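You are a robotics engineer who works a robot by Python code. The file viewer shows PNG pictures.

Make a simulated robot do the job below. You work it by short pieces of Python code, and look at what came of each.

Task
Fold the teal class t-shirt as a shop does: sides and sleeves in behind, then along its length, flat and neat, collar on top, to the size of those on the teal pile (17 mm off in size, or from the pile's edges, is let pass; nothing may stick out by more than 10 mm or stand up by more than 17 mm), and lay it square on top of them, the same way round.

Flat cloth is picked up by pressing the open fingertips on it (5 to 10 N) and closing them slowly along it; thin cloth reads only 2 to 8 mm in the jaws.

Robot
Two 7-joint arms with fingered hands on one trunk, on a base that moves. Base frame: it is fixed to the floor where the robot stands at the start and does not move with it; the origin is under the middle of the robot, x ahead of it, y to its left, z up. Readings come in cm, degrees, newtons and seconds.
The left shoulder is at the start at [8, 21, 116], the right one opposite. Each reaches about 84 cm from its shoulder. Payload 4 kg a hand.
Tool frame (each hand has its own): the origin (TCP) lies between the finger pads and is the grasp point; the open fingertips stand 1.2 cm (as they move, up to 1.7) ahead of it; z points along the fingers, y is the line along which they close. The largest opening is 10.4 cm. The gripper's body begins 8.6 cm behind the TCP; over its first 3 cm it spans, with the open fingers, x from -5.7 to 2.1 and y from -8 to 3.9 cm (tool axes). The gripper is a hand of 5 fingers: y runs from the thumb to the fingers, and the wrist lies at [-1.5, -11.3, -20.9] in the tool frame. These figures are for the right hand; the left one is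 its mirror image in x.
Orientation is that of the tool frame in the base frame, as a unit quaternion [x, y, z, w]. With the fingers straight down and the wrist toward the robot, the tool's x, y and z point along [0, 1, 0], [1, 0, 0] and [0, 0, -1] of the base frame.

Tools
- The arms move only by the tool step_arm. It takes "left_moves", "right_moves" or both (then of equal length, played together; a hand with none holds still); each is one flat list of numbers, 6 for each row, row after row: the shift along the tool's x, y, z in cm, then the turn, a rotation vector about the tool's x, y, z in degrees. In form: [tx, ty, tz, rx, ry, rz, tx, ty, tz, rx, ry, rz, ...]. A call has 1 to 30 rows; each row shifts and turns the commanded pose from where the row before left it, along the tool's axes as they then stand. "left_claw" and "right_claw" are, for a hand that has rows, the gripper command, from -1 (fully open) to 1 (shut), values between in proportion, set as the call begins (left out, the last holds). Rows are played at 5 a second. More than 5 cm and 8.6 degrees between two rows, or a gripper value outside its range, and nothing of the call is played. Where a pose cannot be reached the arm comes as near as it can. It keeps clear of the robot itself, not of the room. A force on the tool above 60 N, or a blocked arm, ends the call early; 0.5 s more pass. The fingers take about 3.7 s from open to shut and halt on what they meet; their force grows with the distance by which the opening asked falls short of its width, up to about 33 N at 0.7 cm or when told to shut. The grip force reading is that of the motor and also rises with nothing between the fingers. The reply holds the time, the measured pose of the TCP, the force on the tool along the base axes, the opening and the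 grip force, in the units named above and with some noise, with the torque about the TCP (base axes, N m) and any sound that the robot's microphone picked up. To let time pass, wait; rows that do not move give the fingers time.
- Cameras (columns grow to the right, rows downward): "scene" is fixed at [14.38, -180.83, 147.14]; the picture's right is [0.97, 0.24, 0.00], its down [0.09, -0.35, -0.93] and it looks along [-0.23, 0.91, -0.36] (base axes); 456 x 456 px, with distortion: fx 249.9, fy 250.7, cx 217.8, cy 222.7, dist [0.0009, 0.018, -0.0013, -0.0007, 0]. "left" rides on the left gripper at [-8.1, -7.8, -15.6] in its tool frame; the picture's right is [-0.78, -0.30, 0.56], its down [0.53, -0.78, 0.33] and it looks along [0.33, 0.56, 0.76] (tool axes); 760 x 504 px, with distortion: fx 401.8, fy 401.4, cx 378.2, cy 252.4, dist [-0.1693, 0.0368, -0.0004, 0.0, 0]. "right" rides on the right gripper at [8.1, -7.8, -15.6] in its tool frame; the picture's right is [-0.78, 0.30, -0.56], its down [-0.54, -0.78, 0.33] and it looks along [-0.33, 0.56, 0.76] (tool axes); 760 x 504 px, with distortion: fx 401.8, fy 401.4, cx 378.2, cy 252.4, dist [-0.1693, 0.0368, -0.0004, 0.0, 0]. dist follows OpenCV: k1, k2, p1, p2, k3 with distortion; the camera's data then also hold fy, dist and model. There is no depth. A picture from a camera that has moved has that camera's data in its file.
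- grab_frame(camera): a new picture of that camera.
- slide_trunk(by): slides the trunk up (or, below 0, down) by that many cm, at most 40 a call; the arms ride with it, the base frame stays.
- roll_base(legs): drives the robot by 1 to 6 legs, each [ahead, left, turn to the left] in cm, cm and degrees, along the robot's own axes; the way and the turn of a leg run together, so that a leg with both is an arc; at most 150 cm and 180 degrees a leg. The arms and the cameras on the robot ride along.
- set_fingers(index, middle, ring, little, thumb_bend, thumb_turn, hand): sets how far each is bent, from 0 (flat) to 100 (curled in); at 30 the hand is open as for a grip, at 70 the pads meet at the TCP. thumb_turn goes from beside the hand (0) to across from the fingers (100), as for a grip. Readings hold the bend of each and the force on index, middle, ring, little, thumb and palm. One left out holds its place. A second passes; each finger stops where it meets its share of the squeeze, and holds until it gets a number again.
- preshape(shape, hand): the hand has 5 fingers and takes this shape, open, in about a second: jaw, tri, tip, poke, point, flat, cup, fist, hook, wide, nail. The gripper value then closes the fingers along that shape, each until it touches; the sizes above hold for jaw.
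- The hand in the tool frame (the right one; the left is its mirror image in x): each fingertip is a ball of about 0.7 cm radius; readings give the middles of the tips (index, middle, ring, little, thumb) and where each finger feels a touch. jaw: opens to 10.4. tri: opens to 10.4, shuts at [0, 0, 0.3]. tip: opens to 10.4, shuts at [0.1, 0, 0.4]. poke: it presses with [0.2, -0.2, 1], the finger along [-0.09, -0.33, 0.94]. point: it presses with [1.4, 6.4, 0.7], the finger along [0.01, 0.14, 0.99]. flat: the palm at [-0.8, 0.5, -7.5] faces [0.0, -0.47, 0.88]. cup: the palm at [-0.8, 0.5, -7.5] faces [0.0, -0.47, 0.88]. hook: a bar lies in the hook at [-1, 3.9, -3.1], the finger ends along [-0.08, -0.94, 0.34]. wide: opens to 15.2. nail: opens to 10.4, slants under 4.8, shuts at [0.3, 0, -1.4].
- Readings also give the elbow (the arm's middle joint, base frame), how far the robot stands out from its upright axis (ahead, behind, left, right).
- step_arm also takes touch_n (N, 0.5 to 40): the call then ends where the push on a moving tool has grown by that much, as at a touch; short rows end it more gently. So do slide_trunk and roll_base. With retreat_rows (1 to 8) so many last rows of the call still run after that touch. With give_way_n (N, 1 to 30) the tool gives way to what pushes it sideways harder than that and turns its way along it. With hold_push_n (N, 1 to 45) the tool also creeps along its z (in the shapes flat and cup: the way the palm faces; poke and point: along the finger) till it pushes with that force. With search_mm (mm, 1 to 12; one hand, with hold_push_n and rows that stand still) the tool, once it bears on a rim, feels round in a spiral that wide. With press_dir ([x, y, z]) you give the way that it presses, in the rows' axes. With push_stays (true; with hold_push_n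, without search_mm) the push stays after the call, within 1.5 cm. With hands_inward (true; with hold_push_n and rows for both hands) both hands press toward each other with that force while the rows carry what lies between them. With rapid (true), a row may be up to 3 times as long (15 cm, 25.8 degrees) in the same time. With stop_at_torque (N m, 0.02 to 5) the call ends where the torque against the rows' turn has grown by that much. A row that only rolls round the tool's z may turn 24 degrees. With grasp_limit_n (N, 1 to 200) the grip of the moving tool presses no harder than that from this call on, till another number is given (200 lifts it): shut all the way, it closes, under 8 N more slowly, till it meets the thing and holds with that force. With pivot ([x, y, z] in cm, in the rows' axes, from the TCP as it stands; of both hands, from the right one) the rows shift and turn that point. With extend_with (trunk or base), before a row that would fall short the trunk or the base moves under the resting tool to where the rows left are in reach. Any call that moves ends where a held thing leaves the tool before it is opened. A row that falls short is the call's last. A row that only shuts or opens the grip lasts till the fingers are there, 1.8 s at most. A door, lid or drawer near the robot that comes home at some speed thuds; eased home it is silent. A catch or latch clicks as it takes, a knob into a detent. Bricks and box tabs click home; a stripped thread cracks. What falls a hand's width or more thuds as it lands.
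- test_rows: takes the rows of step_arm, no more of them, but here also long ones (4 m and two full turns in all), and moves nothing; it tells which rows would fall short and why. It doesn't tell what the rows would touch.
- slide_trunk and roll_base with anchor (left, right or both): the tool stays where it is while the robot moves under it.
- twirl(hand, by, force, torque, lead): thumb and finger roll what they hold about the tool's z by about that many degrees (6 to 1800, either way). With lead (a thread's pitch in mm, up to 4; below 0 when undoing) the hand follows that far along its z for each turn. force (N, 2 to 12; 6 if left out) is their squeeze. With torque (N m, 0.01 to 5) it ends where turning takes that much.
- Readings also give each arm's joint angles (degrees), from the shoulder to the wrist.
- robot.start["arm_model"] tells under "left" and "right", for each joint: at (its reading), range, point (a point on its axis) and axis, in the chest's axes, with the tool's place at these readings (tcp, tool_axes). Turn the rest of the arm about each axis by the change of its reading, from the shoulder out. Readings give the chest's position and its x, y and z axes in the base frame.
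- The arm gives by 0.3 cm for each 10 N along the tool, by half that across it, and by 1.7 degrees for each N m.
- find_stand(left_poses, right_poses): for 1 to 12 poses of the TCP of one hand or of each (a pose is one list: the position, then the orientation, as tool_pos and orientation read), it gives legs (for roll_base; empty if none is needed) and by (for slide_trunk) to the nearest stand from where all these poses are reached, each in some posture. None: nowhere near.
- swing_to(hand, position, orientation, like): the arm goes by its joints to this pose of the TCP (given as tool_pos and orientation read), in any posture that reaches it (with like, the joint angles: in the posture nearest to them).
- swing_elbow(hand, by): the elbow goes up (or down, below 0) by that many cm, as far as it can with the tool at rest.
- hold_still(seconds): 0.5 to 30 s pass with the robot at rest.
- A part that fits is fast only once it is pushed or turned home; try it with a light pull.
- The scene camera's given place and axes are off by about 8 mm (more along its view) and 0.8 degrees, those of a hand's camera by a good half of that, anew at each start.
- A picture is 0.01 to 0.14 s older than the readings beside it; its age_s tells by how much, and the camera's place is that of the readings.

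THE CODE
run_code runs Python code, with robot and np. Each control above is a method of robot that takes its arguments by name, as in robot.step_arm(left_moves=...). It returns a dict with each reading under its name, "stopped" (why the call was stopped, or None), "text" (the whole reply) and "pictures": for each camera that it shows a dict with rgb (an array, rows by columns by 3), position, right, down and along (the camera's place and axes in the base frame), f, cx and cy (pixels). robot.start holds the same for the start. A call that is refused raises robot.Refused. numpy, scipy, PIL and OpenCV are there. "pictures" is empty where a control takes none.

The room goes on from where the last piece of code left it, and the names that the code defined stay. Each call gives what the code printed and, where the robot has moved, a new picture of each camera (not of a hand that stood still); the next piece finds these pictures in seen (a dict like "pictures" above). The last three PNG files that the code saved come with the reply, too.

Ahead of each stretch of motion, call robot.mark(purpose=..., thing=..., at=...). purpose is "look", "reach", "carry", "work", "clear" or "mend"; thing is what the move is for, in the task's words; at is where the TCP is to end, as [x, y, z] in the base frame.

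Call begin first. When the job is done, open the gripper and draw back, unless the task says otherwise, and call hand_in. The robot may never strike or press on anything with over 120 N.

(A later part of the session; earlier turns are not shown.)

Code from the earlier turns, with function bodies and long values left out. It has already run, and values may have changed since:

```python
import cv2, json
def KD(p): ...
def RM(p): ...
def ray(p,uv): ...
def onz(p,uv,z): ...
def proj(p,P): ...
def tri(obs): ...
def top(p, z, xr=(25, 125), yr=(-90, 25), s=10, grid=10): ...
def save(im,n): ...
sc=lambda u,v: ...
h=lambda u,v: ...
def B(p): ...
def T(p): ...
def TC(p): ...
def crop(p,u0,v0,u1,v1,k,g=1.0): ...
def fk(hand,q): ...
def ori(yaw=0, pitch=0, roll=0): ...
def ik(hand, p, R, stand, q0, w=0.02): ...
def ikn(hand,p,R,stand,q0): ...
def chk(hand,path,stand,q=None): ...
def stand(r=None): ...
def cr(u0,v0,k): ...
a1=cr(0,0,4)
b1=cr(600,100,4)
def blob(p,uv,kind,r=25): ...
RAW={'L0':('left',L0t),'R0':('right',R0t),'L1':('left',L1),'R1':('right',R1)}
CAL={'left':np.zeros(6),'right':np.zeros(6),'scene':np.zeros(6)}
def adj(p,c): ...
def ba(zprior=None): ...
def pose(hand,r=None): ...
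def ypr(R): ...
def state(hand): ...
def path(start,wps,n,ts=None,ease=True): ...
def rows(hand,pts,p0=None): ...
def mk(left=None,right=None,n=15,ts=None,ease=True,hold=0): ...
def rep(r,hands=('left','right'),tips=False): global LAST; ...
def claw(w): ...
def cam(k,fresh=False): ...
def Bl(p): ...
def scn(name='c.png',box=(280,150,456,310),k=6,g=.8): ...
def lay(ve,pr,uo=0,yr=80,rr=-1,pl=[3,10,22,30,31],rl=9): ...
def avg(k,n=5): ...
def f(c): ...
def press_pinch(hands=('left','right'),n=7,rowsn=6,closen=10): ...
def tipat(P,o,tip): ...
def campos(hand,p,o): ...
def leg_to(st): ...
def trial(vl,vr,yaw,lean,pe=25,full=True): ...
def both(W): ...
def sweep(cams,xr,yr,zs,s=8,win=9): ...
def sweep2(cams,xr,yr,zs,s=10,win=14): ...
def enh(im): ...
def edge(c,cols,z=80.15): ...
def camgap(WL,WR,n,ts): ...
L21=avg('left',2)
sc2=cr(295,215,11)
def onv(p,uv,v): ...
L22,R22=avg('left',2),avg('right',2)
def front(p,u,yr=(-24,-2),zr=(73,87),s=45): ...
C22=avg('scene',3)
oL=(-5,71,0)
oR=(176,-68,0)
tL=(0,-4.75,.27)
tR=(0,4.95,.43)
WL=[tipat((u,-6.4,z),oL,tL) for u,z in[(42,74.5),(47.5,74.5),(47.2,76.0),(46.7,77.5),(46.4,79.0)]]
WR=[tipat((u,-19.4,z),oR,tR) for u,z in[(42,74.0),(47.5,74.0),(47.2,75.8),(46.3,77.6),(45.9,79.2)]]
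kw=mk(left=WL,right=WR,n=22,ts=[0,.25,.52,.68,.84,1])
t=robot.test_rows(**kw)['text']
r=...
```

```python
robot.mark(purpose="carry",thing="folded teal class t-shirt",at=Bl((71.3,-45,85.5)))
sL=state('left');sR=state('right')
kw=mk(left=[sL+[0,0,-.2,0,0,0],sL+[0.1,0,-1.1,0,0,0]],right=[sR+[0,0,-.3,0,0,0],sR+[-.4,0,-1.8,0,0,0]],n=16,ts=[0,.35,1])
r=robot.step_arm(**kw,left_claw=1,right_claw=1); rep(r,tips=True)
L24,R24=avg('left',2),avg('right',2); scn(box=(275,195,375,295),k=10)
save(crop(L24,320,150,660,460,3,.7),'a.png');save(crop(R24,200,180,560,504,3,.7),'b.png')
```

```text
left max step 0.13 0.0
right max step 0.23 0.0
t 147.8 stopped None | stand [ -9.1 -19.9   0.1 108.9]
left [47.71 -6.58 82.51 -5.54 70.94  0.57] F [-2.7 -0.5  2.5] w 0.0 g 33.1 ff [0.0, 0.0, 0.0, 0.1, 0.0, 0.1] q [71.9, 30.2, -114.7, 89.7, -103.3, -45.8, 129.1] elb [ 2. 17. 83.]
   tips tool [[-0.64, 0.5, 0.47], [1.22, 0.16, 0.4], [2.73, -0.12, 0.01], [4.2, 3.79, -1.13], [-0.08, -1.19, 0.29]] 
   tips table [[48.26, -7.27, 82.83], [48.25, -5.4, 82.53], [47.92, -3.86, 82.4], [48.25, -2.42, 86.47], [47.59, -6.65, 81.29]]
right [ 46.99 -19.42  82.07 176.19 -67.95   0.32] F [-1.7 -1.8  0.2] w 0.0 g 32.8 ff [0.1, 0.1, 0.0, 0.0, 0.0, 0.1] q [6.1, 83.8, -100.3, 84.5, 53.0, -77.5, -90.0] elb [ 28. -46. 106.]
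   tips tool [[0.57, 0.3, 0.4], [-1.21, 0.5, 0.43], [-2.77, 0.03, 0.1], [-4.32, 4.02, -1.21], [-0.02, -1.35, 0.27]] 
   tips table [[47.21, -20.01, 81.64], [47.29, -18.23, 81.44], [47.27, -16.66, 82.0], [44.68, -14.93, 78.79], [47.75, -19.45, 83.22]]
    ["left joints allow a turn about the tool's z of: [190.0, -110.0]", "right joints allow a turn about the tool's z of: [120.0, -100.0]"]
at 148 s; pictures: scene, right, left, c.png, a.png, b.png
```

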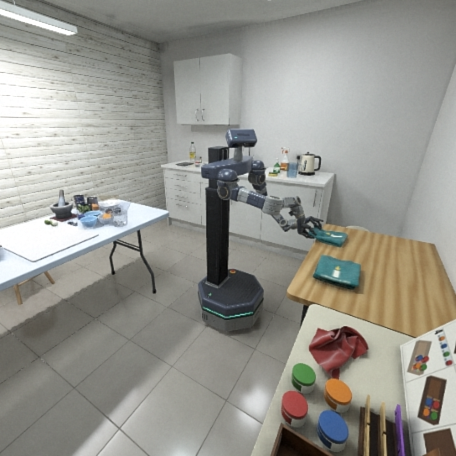

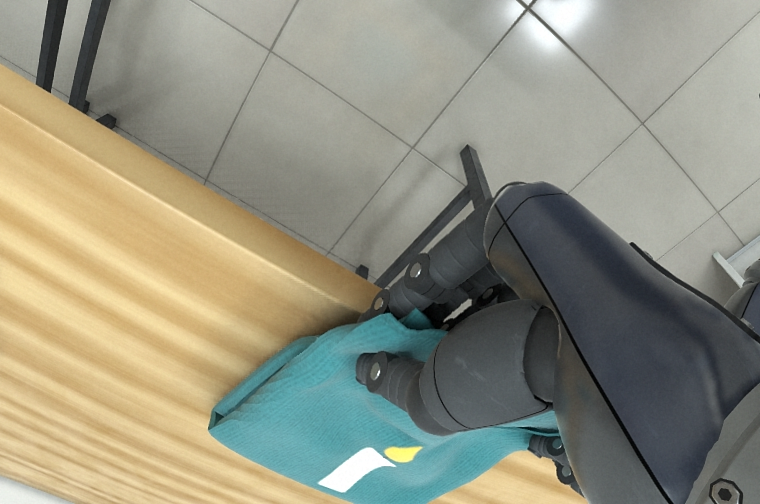

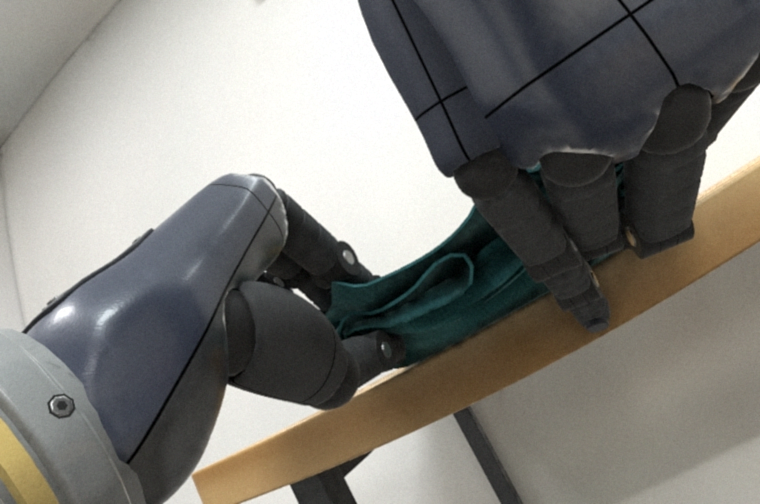

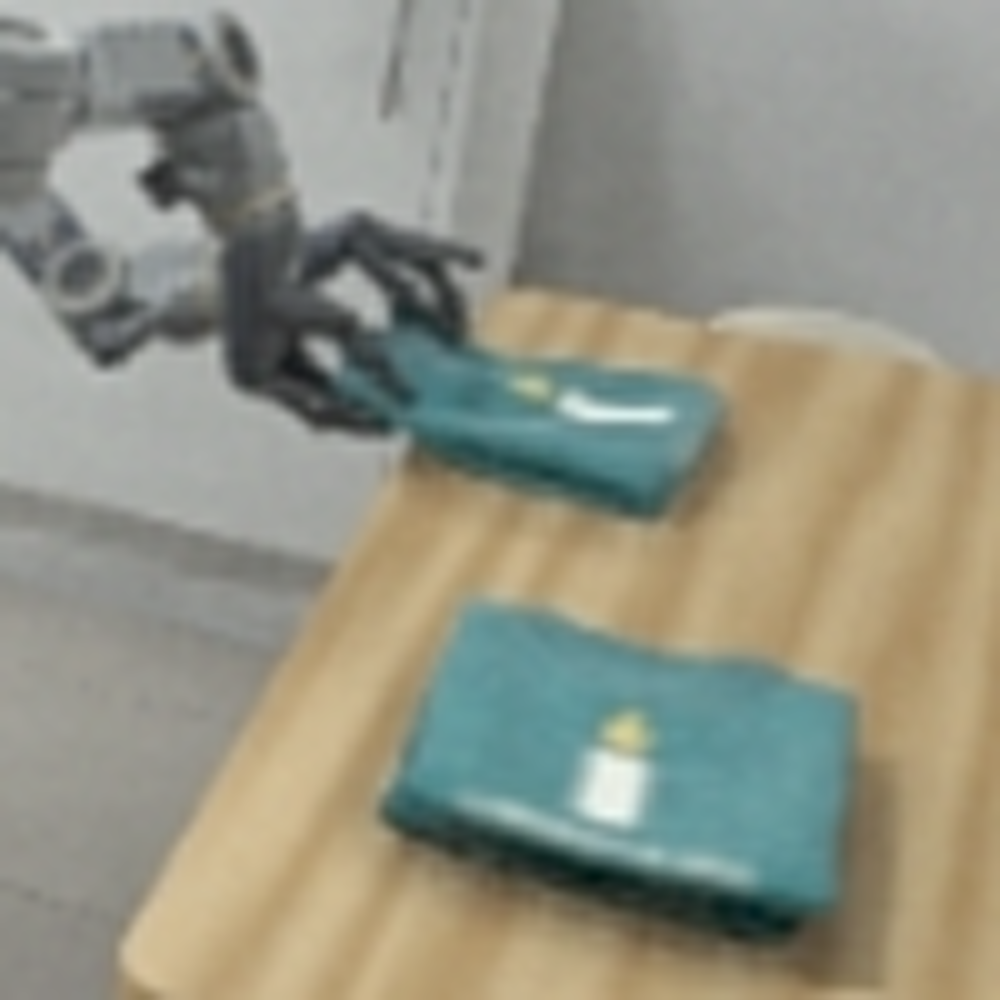

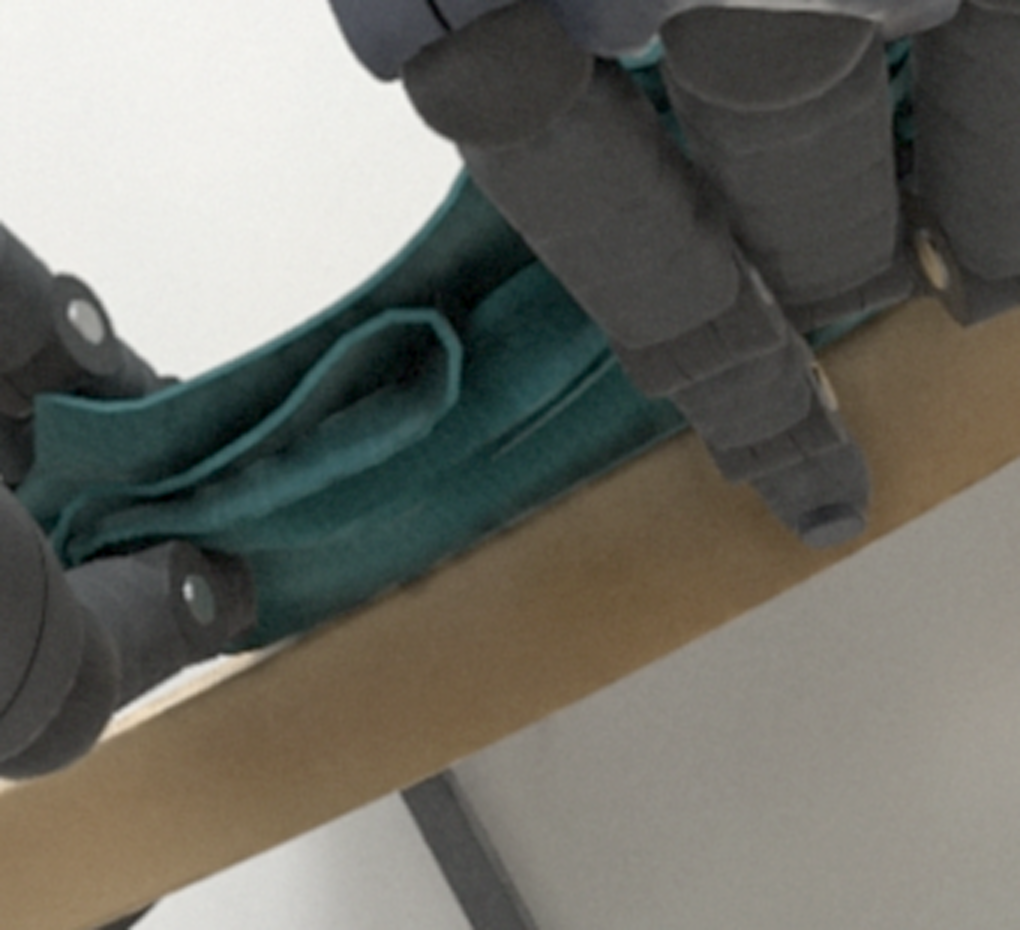

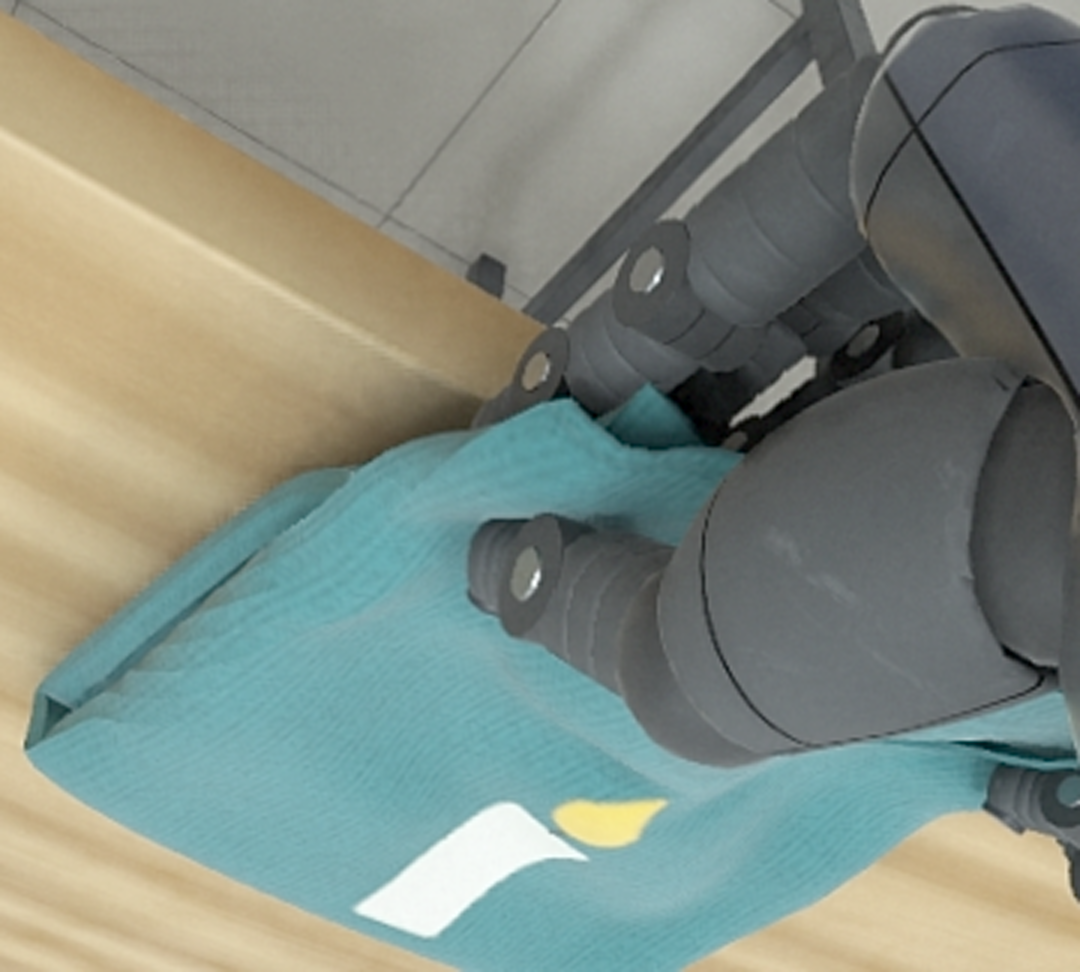

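```python
sL=state('left');sR=state('right')
WL=[sL+[1.2,0,6,0,-14,0],sL+[4,-.2,13.5,0,-38,0]]
WR=[sR+[1.2,0,6.3,0,8,0],sR+[4,-.2,13.9,0,24,0]]
kw=mk(left=WL,right=WR,n=13,ts=[0,.45,1])
t=robot.test_rows(**kw)['text'];print(t.split('\n')[0])
if t.startswith('every'):
    r=robot.step_arm(**kw); rep(r)
    r=robot.slide_trunk(by=11); rep(r)
    scn(box=(275,170,385,295),k=8)
```

```text
left max step 1.42 4.37
right max step 1.43 2.97
every row is in reach
t 153.0 stopped None | stand [ -9.1 -19.9   0.1 108.9]
left [51.73 -6.79 96.   -5.5  32.76  0.51] F [-1.9  1.2 -0.7] w 0.0 g 33.1 ff [0.1, 0.1, 0.1, 0.0, 0.0, 0.0] q [43.0, 66.2, -74.4, 107.5, 15.7, -65.7, 54.0] elb [17. 21. 96.]
right [ 50.91 -19.6   95.97 176.02 -44.22  -0.06] F [-2.1 -1.2 -2.6] w 0.0 g 33.4 ff [0.0, 0.1, 0.0, 0.0, 0.0, 0.0] q [-0.7, 98.1, -81.0, 52.6, 84.8, -98.0, -123.2] elb [ 29. -43. 113.]
    ["left joints allow a turn about the tool's z of: [50.0, -70.0]", "right joints allow a turn about the tool's z of: [220.0, -70.0]"]
t 154.9 stopped None | stand [ -9.1 -19.9   0.1 119.9]
left [ 51.75  -6.71 106.94  -5.41  32.88   0.41] F [ 0.3  1.4 -1.7] w 0.0 g 32.9 ff [0.0, 0.0, 0.1, 0.1, 0.1, 0.0] q [43.1, 66.0, -74.4, 107.6, 15.5, -65.7, 53.9] elb [ 17.  21. 107.]
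right [ 51.04 -19.61 106.94 176.19 -44.14   0.11] F [-3.3 -0.7 -0.9] w 0.0 g 33.5 ff [0.1, 0.0, 0.1, 0.0, 0.0, 0.1] q [-0.8, 98.7, -82.3, 52.2, 85.9, -97.5, -123.4] elb [ 29. -43. 124.]
at 155 s; pictures: scene, right, left, c.png
```

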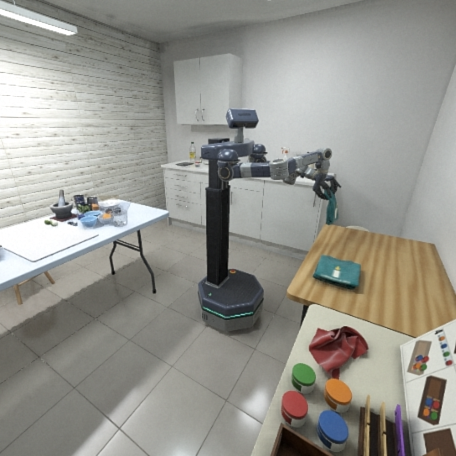

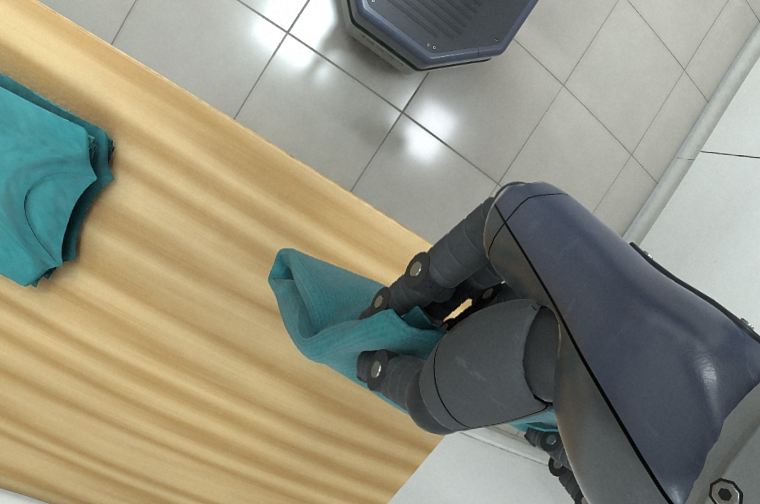

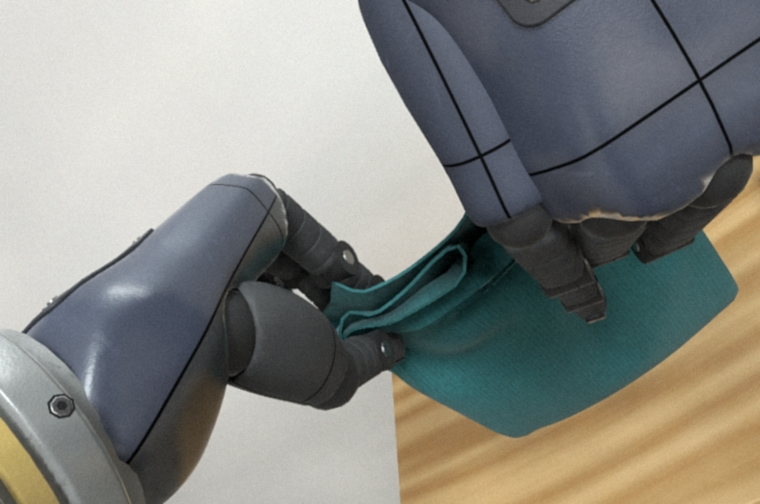

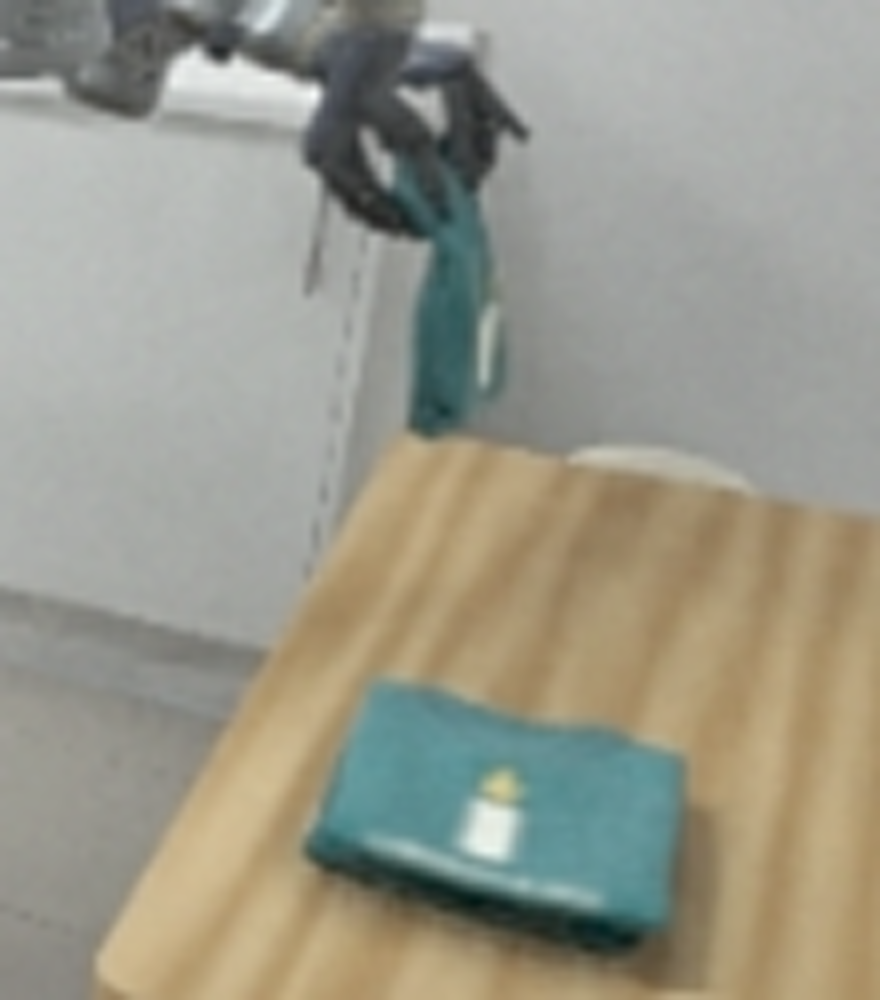

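```python
R25=cam('right')
r=robot.roll_base(legs=[leg_to((15,-42,-14))]); rep(r)
cR1,cR2,cL2,cL1=[adj(RAW[k][1],CAL[RAW[k][0]]) for k in('R1','R2','L2','L1')]
wc=[(cR1,blob(cR1,(243,143),'w',40)),(cR2,blob(cR2,(50,62),'w',50)),(cL2,blob(cL2,(689,327),'w',38))]
print('candle',tri(wc)); print('flame',tri([(cR1,blob(cR1,(190,119),'y',20)),(cL2,blob(cL2,(655,373),'y',20))]))
print('near fold corner top',tri([(cR1,a1(1070,948)),(cR2,(88,158))]),'low',tri([(cR1,a1(980,1012)),(cR2,(74,180))]))
print('far fold corner',tri([(cR1,a1(1240,405)),(cR2,(136,8)),(cL2,(628,243))]))
print('far shoulder',tri([(cR1,a1(548,57)),(cL2,(524,394)),(cL1,b1(150,562))]))
print('tips',tri([(R25,(95,180)),(cR1,a1(121,430))]),tri([(R25,(62,266)),(cR1,a1(366,119))]))
save(np.hstack([top(cR1,84,xr=(52,78),yr=(-68,-38),s=22,grid=2),top(cL2,84,xr=(52,78),yr=(-68,-38),s=22,grid=2)]),'a.png')
save(np.hstack([top(R25,83,xr=(52,78),yr=(-60,-36),s=24,grid=2),top(cR2,83.5,xr=(52,78),yr=(-70,-46),s=24,grid=2)]),'b.png')
```

```text
t 157.9 stopped None | stand [ 15.  -41.5 -14.4 119.9]
left [ 77.06 -44.33 107.02 -19.8   32.8    0.53] F [-0.5  0.4 -1.3] w 0.0 g 33.1 ff [0.1, 0.0, 0.1, 0.0, 0.0, 0.0] q [43.1, 66.0, -74.4, 107.6, 15.5, -65.8, 53.9] elb [ 51.  -9. 107.]
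right [ 73.16 -56.61 107.01 161.88 -44.23   0.25] F [-2.9 -1.4 -0.3] w 0.0 g 33.2 ff [0.0, 0.1, 0.0, 0.1, 0.1, 0.0] q [-0.8, 98.7, -82.3, 52.3, 86.0, -97.5, -123.3] elb [ 46. -73. 124.]
candle (array([ 64.64, -58.15,  83.75]), [0.03, 0.05, 0.07])
flame (array([ 64.58, -53.16,  83.74]), [0.0, 0.0])
near fold corner top (array([ 56.98, -63.03,  83.03]), [0.08, 0.08]) low (array([ 56.03, -62.04,  80.51]), [0.02, 0.02])
far fold corner (array([ 73.85, -62.82,  83.65]), [0.04, 0.17, 0.2])
far shoulder (array([ 73.25, -43.93,  83.93]), [0.15, 0.26, 0.18])
tips (array([ 59.46, -41.73,  83.19]), [0.05, 0.05]) (array([ 69.49, -41.49,  83.06]), [0.11, 0.11])
at 158 s; pictures: scene, right, left, a.png, b.png
```

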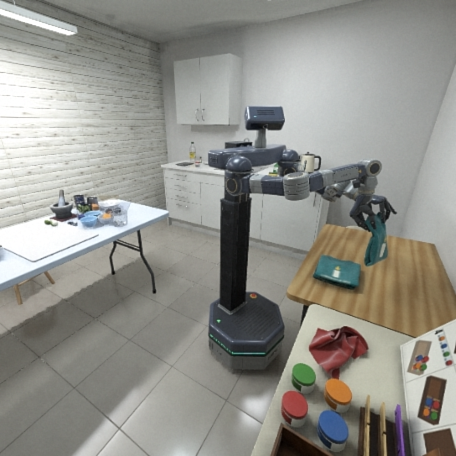

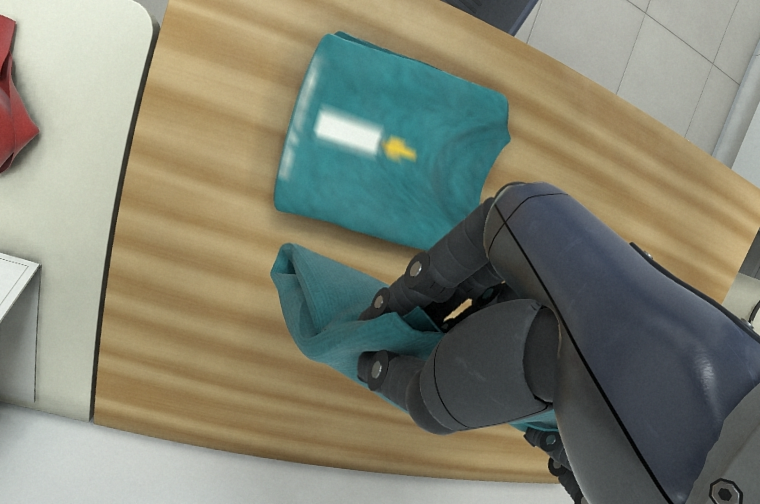

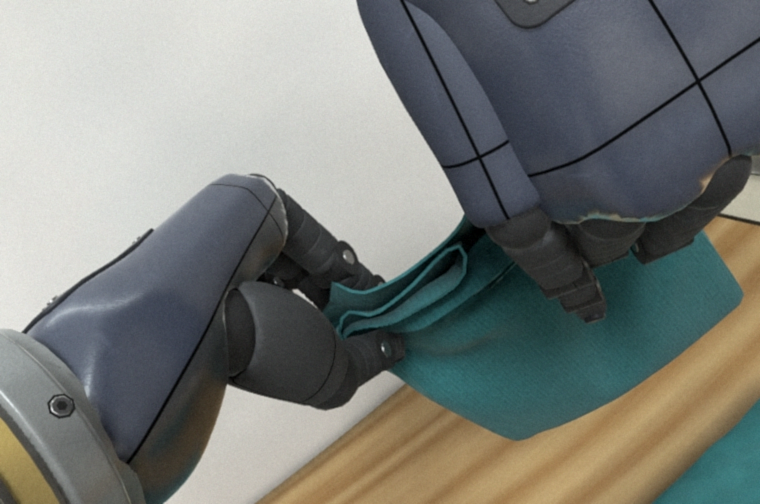

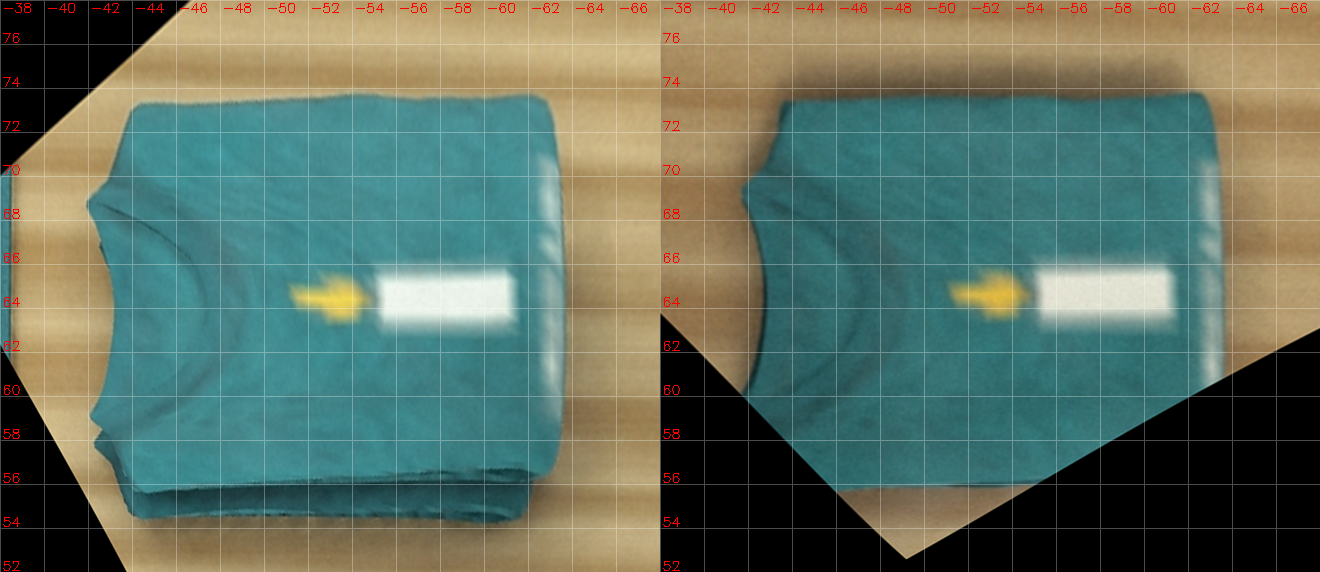

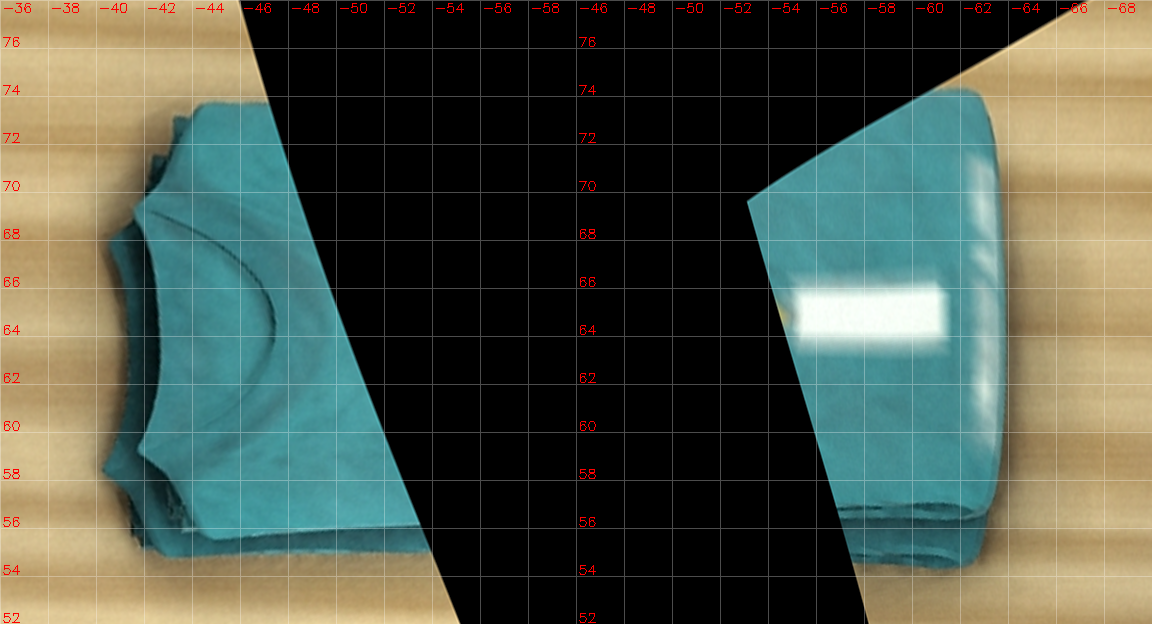

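```python
sL=state('left');sR=state('right')
HALF=np.linalg.norm((sL-sR)[:2])/2; A0=np.degrees(np.arctan2(*(sL-sR)[[1,0]])); YL=sL[3]-A0; YR=sR[3]-A0
print(HALF,A0,YL,YR)
def pair(W,n,ts=None,ease=True):
    # W rows: (u,v,z,angle,pitchL,pitchR)
    sL=state('left');sR=state('right')
    s=[*((sL+sR)/2)[:3],np.degrees(np.arctan2(*(sL-sR)[[1,0]])),sL[4],sR[4]]
    P=path(np.array(s),W,n,ts,ease); L=[];R=[]
    for u,v,z,a,pl,pr in P:
        d=HALF*np.array([np.cos(np.radians(a)),np.sin(np.radians(a))])
        L.append(np.array([u+d[0],v+d[1],z,a+YL,pl,0.4]));R.append(np.array([u-d[0],v-d[1],z,a+YR,pr,0]))
    kw=dict(left_moves=rows('left',L),right_moves=rows('right',R))
    for k,x in kw.items():
        x=np.array(x).reshape(-1,6);print(k,np.linalg.norm(x[:,:3],axis=1).max().round(2),np.linalg.norm(x[:,3:],axis=1).max().round(2))
    return kw
robot.mark(purpose="carry",thing="folded teal class t-shirt",at=Bl((71.1,-46.2,85.8)))
kw=pair([(69,-58,106.5,32,22,-34),(65.1,-63.3,104,1.3,15,-25)],18,ts=[0,.56,1])
t=robot.test_rows(**kw)['text'];print(t.split('\n')[0])
if t.startswith('every'):
    r=robot.step_arm(**kw); rep(r); scn(box=(285,190,385,300),k=9)
```

```text
6.439629259514864 72.36744171660314 -92.16749012014274 89.51357716340112
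left_moves 1.51 5.22
right_moves 1.43 5.19
every row is in reach
t 162.4 stopped None | stand [ 15.  -41.5 -14.4 119.9]
left [ 71.53 -63.21 104.02 -90.68  15.17   0.47] F [-0.7  0.3 -1.4] w 0.0 g 33.0 ff [0.0, 0.0, 0.0, 0.1, 0.0, 0.0] q [14.2, 80.0, -67.8, 58.4, 101.4, -60.9, -41.6] elb [ 57. -22. 114.]
right [ 58.6  -63.47 103.98  90.93 -24.68   0.24] F [-0.4 -0.  -0.7] w 0.0 g 32.4 ff [0.0, 0.1, 0.0, 0.0, 0.0, 0.0] q [25.3, 90.6, -74.0, 80.4, 97.3, -97.9, -48.5] elb [ 39. -85. 120.]
    ["left joints allow a turn about the tool's z of: [40.0, -80.0]", "right joints allow a turn about the tool's z of: [160.0, -70.0]"]
at 162 s; pictures: scene, right, left, c.png
```

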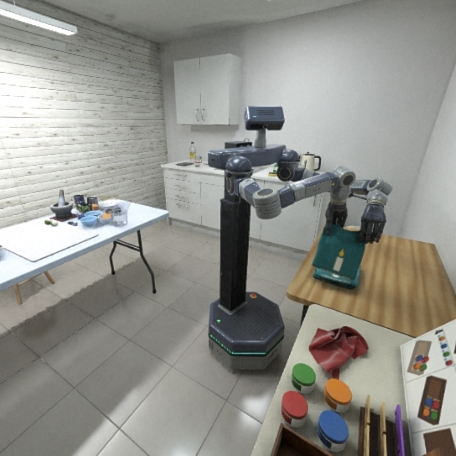

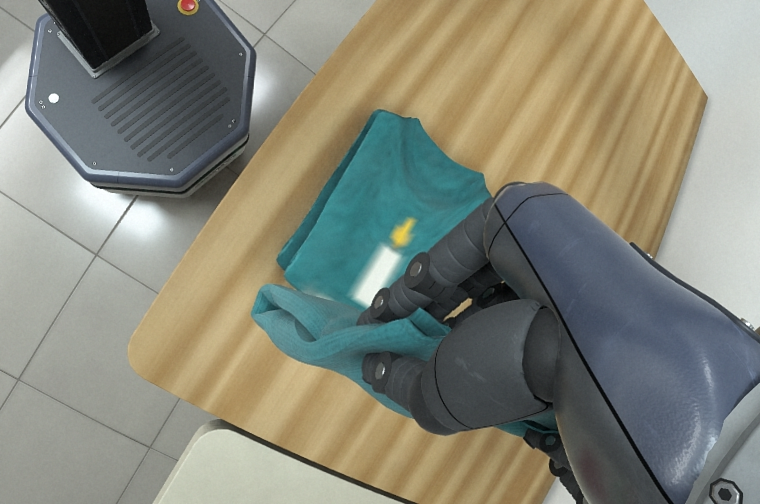

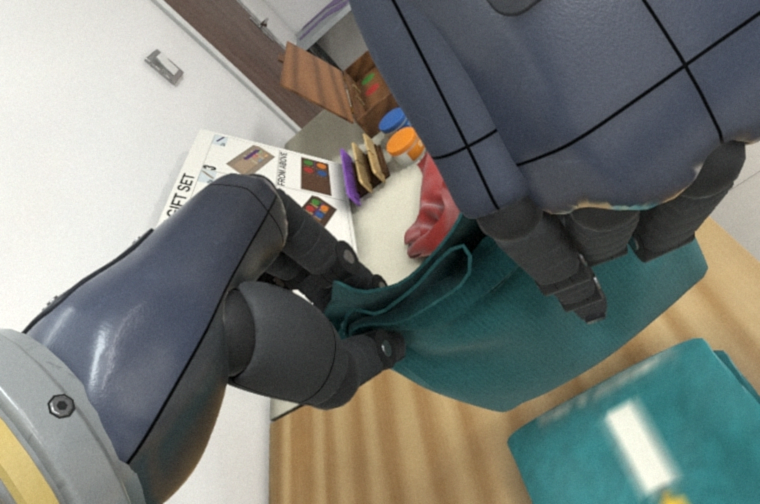

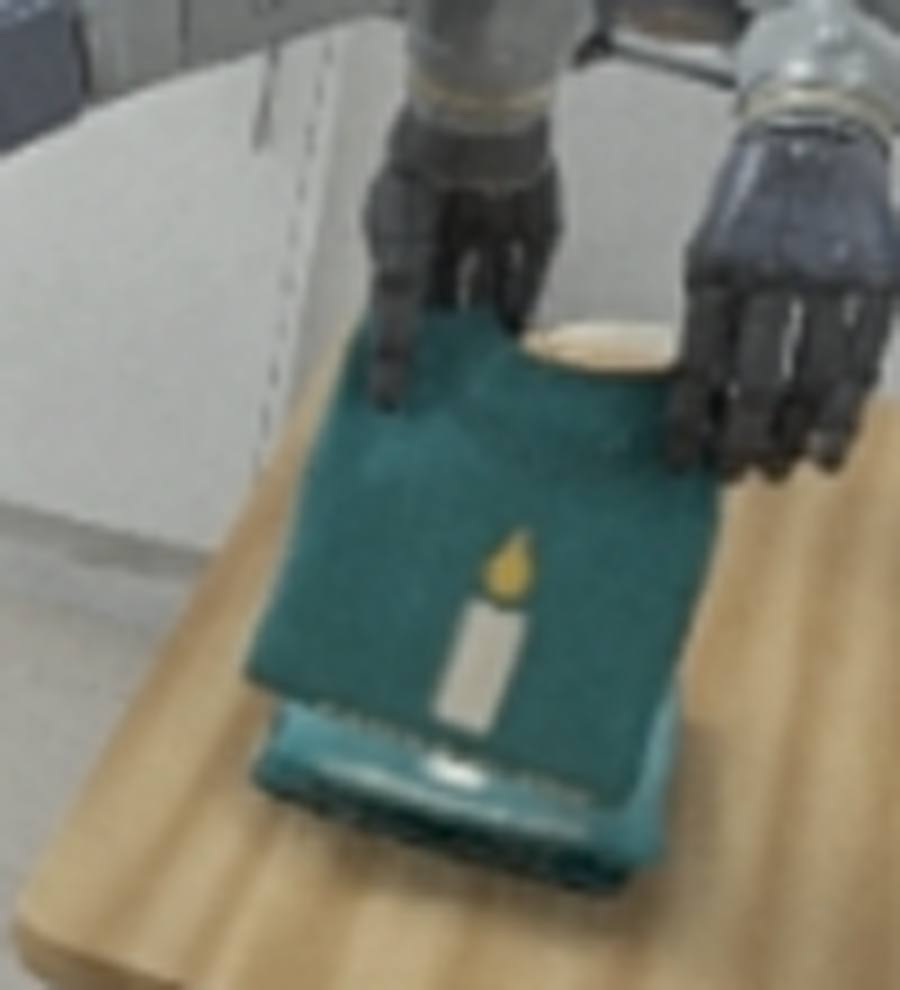

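```python
L26,R26,C26=avg('left',2),avg('right',2),avg('scene',3); s3=cr(285,190,9)
print('near',tri([(R26,(259,296)),(L26,(706,268))]),tri([(R26,(256,305)),(C26,s3(249,676))]))
print('far',tri([(L26,(505,411)),(C26,s3(625,808))]))
print('pile check',tri([(R26,blob(R26,(403,233),'y',18)),(cR1,blob(cR1,(190,119),'y',20))]),onz(R26,blob(R26,(403,233),'y',18),83.75),onz(L26,(637,438),83.75))
print('scene on pile far/near fold corners',proj(C26,[[73.85,-62.8,83.65],[57,-63,83.03]]).round(1),s3(660,860),s3(255,762))
save(crop(R26,230,230,460,440,4,.7),'a.png')
```

```text
near (array([ 54.82, -65.23,  89.18]), [0.31, 0.31]) (array([ 55.03, -66.19,  89.29]), [0.17, 0.17])
far (array([ 71.83, -64.01,  86.43]), [0.38, 0.38])
pile check (array([ 64.36, -53.17,  84.05]), [0.03, 0.03]) [ 64.49017449 -53.05655712  83.75      ] [ 64.43079888 -58.70591154  83.75      ]
scene on pile far/near fold corners [[359.4 285. ]
 [316.8 274.7]] (357.8888888888889, 285.1111111111111) (312.8888888888889, 274.22222222222223)
at 165 s; pictures: a.png
```

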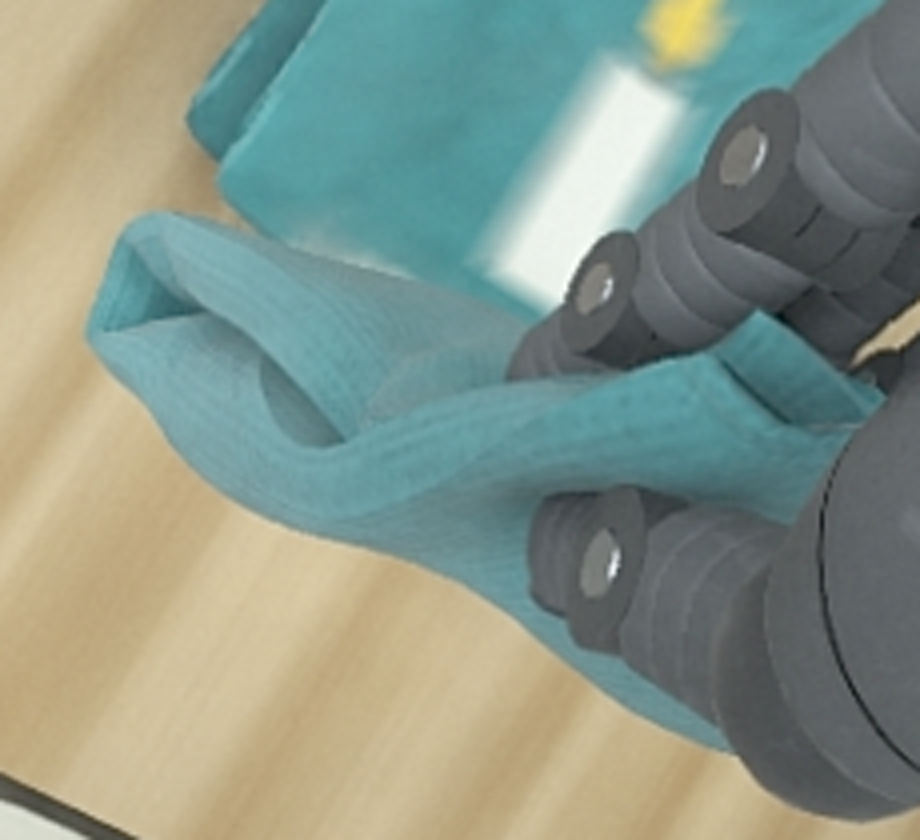

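```python
def lp(v,z,d,pl,pr,k=.7,u=64.7,ro=6):
    d=np.array(d)/np.linalg.norm(d)
    return (u+6.4,v+k*d[0],z+k*d[1],-91,pl,ro),(u-6.4,v-k*d[0],z-k*d[1],90.7,pr,-ro)
W=[lp(-62.5,101.7,(0,1),16,-25,u=65),lp(-60.5,99.4,(.2,.98),20,-27,u=65),lp(-55.5,95.7,(.58,.81),30,-32,u=64.9),lp(-50.3,90.7,(.9,.43),40,-38,u=64.7)]
kw=mk(left=[w[0] for w in W],right=[w[1] for w in W],n=18,ts=[0,.22,.38,.67,1])
t=robot.test_rows(**kw)['text'];print(t.split('\n')[0])
if t.startswith('every'):
    r=robot.step_arm(**kw); rep(r); scn(box=(295,210,385,300),k=10)
    L27,R27=avg('left',2),avg('right',2); save(crop(R27,200,200,600,504,3,.7),'a.png')
```

```text
left max step 1.6 2.53
right max step 1.46 1.89
every row is in reach
t 171.5 stopped None | stand [ 15.  -41.5 -14.4 120. ]
left [ 71.12 -49.54  91.06 -90.97  39.9    5.93] F [-1.8 -1.1 -0.1] w 0.0 g 33.0 ff [0.1, 0.1, 0.0, 0.0, 0.0, 0.0] q [42.9, 43.4, -62.4, 68.5, 111.6, -60.3, -85.3] elb [ 44. -13.  98.]
right [ 58.33 -50.94  90.39  90.66 -38.1   -6.37] F [-1.8 -0.8 -0.9] w 0.0 g 33.3 ff [0.1, 0.2, 0.1, 0.0, 0.1, 0.0] q [1.7, 81.0, -91.4, 78.7, 76.3, -85.3, -31.4] elb [ 45. -75. 115.]
    ["left joints allow a turn about the tool's z of: [110.0, -40.0]", "right joints allow a turn about the tool's z of: [170.0, -80.0]"]
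at 172 s; pictures: scene, right, left, c.png, a.png
```

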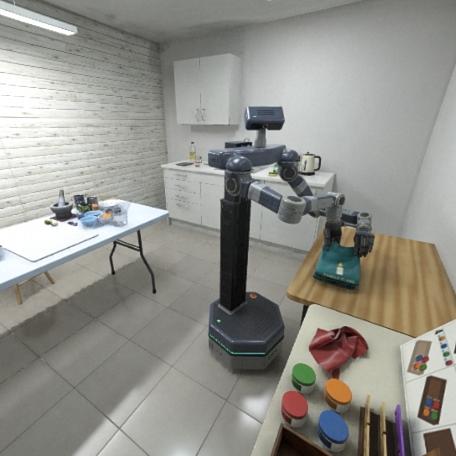

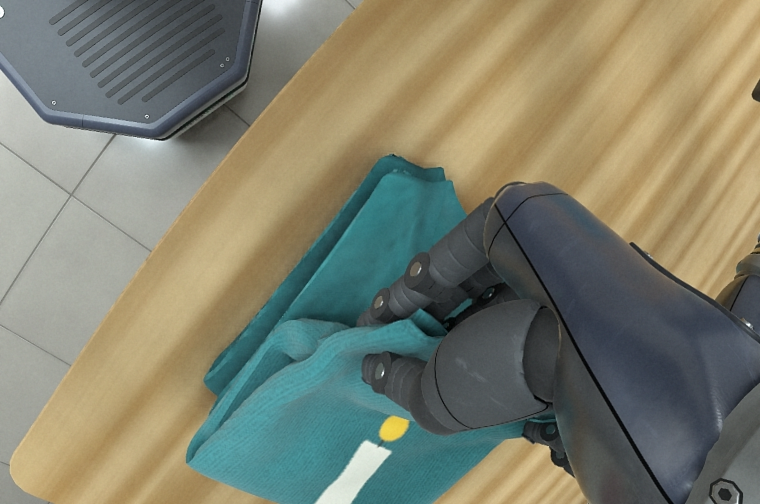

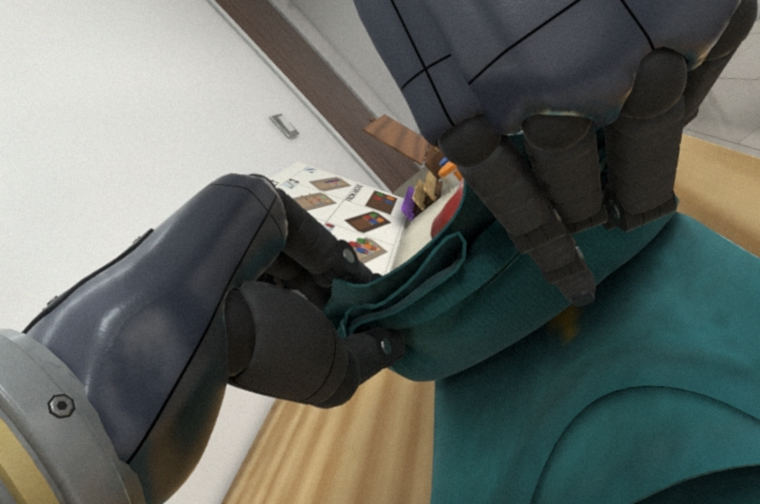

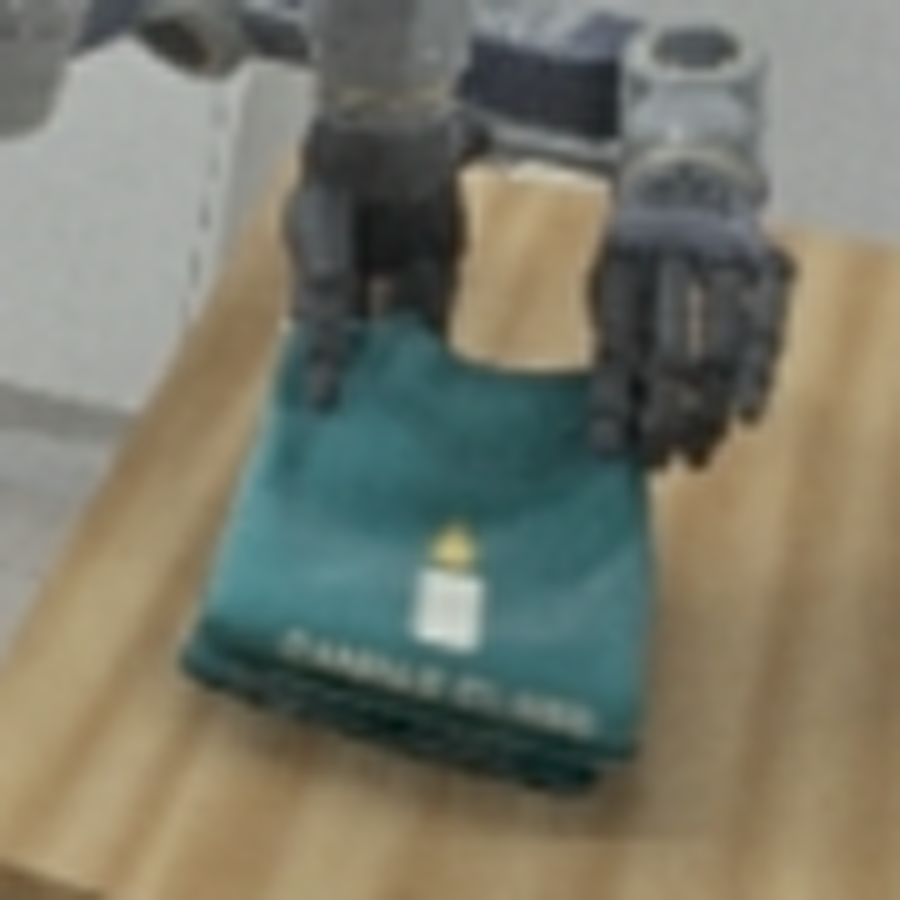

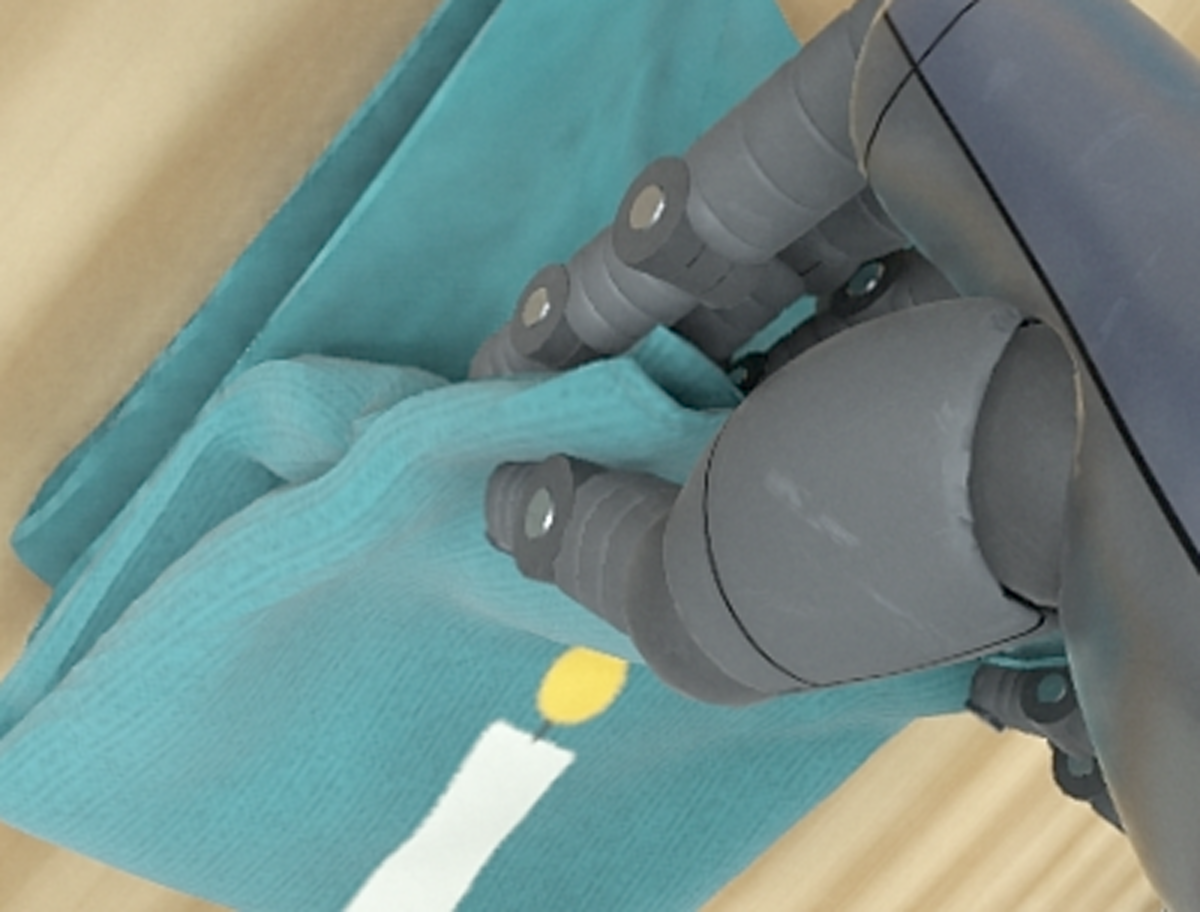

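```python
C27=avg('scene',3); s4=cr(295,210,10)
print('candle',tri([(R27,(366,456)),(C27,s4(452,572))]),'near fold corner',tri([(R27,(187,461)),(C27,s4(203,615))]))
W=[lp(-47.7,87.3,(1,.15),44,-40,u=64.7),lp(-46.9,85.85,(1,0),45,-41,u=64.7)]
kw=mk(left=[w[0] for w in W],right=[w[1] for w in W],n=9,ts=[0,.7,1])
t=robot.test_rows(**kw)['text'];print(t.split('\n')[0])
if t.startswith('every'):
    r=robot.step_arm(**kw); rep(r,tips=True); scn(box=(295,210,385,300),k=10)
    L28,R28,C28=avg('left',2),avg('right',2),avg('scene',3); save(crop(R28,140,160,600,504,3,.7),'a.png')
    save(top(R28,85.3,xr=(52,78),yr=(-68,-38),s=30,grid=2),'b.png'); print(R28['position'])
```

```text
candle (array([ 65.18, -58.29,  87.24]), [0.06, 0.06]) near fold corner (array([ 56.37, -64.83,  85.74]), [0.2, 0.2])
left max step 0.9 0.9
right max step 0.83 0.45
every row is in reach
t 173.8 stopped None | stand [ 15.  -41.5 -14.4 120. ]
left [ 71.12 -46.2   85.96 -90.9   45.12   5.86] F [-0.8  0.8  3.7] w 0.0 g 33.1 ff [0.1, 0.1, 0.0, 0.1, 0.0, 0.0] q [44.3, 38.5, -59.4, 57.5, 118.0, -67.8, -100.8] elb [ 42. -13.  96.]
   tips tool [[-0.74, 0.73, 0.51], [1.19, 0.16, 0.44], [2.73, -0.12, 0.01], [4.26, 3.96, -1.09], [-0.22, -1.01, 0.24]] 
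   tips table [[70.42, -47.12, 86.07], [72.34, -46.55, 85.85], [73.84, -45.97, 86.06], [75.22, -47.98, 89.84], [70.93, -45.67, 85.06]]
right [ 58.32 -47.54  85.96  90.35 -40.85  -6.1 ] F [-0.9 -1.3  3.7] w 0.0 g 32.9 ff [0.1, 0.0, 0.0, 3.3, 0.0, 0.0] q [-7.1, 76.7, -93.9, 70.1, 72.6, -83.0, -29.4] elb [ 46. -70. 113.]
   tips tool [[0.68, 0.23, 0.39], [-1.3, 0.54, 0.61], [-2.76, 0.11, 0.09], [-4.31, 3.88, -1.09], [-0.22, -1.27, 0.33]] 
   tips table [[57.68, -47.67, 85.46], [59.67, -47.43, 85.25], [61.07, -47.31, 86.04], [62.46, -43.57, 84.59], [58.58, -48.7, 86.56]]
    ["left joints allow a turn about the tool's z of: [90.0, -60.0]", "right joints allow a turn about the tool's z of: [160.0, -70.0]"]
[ 48.32667766 -43.76028831 101.31022818]
at 174 s; pictures: scene, right, left, c.png, a.png, b.png
```

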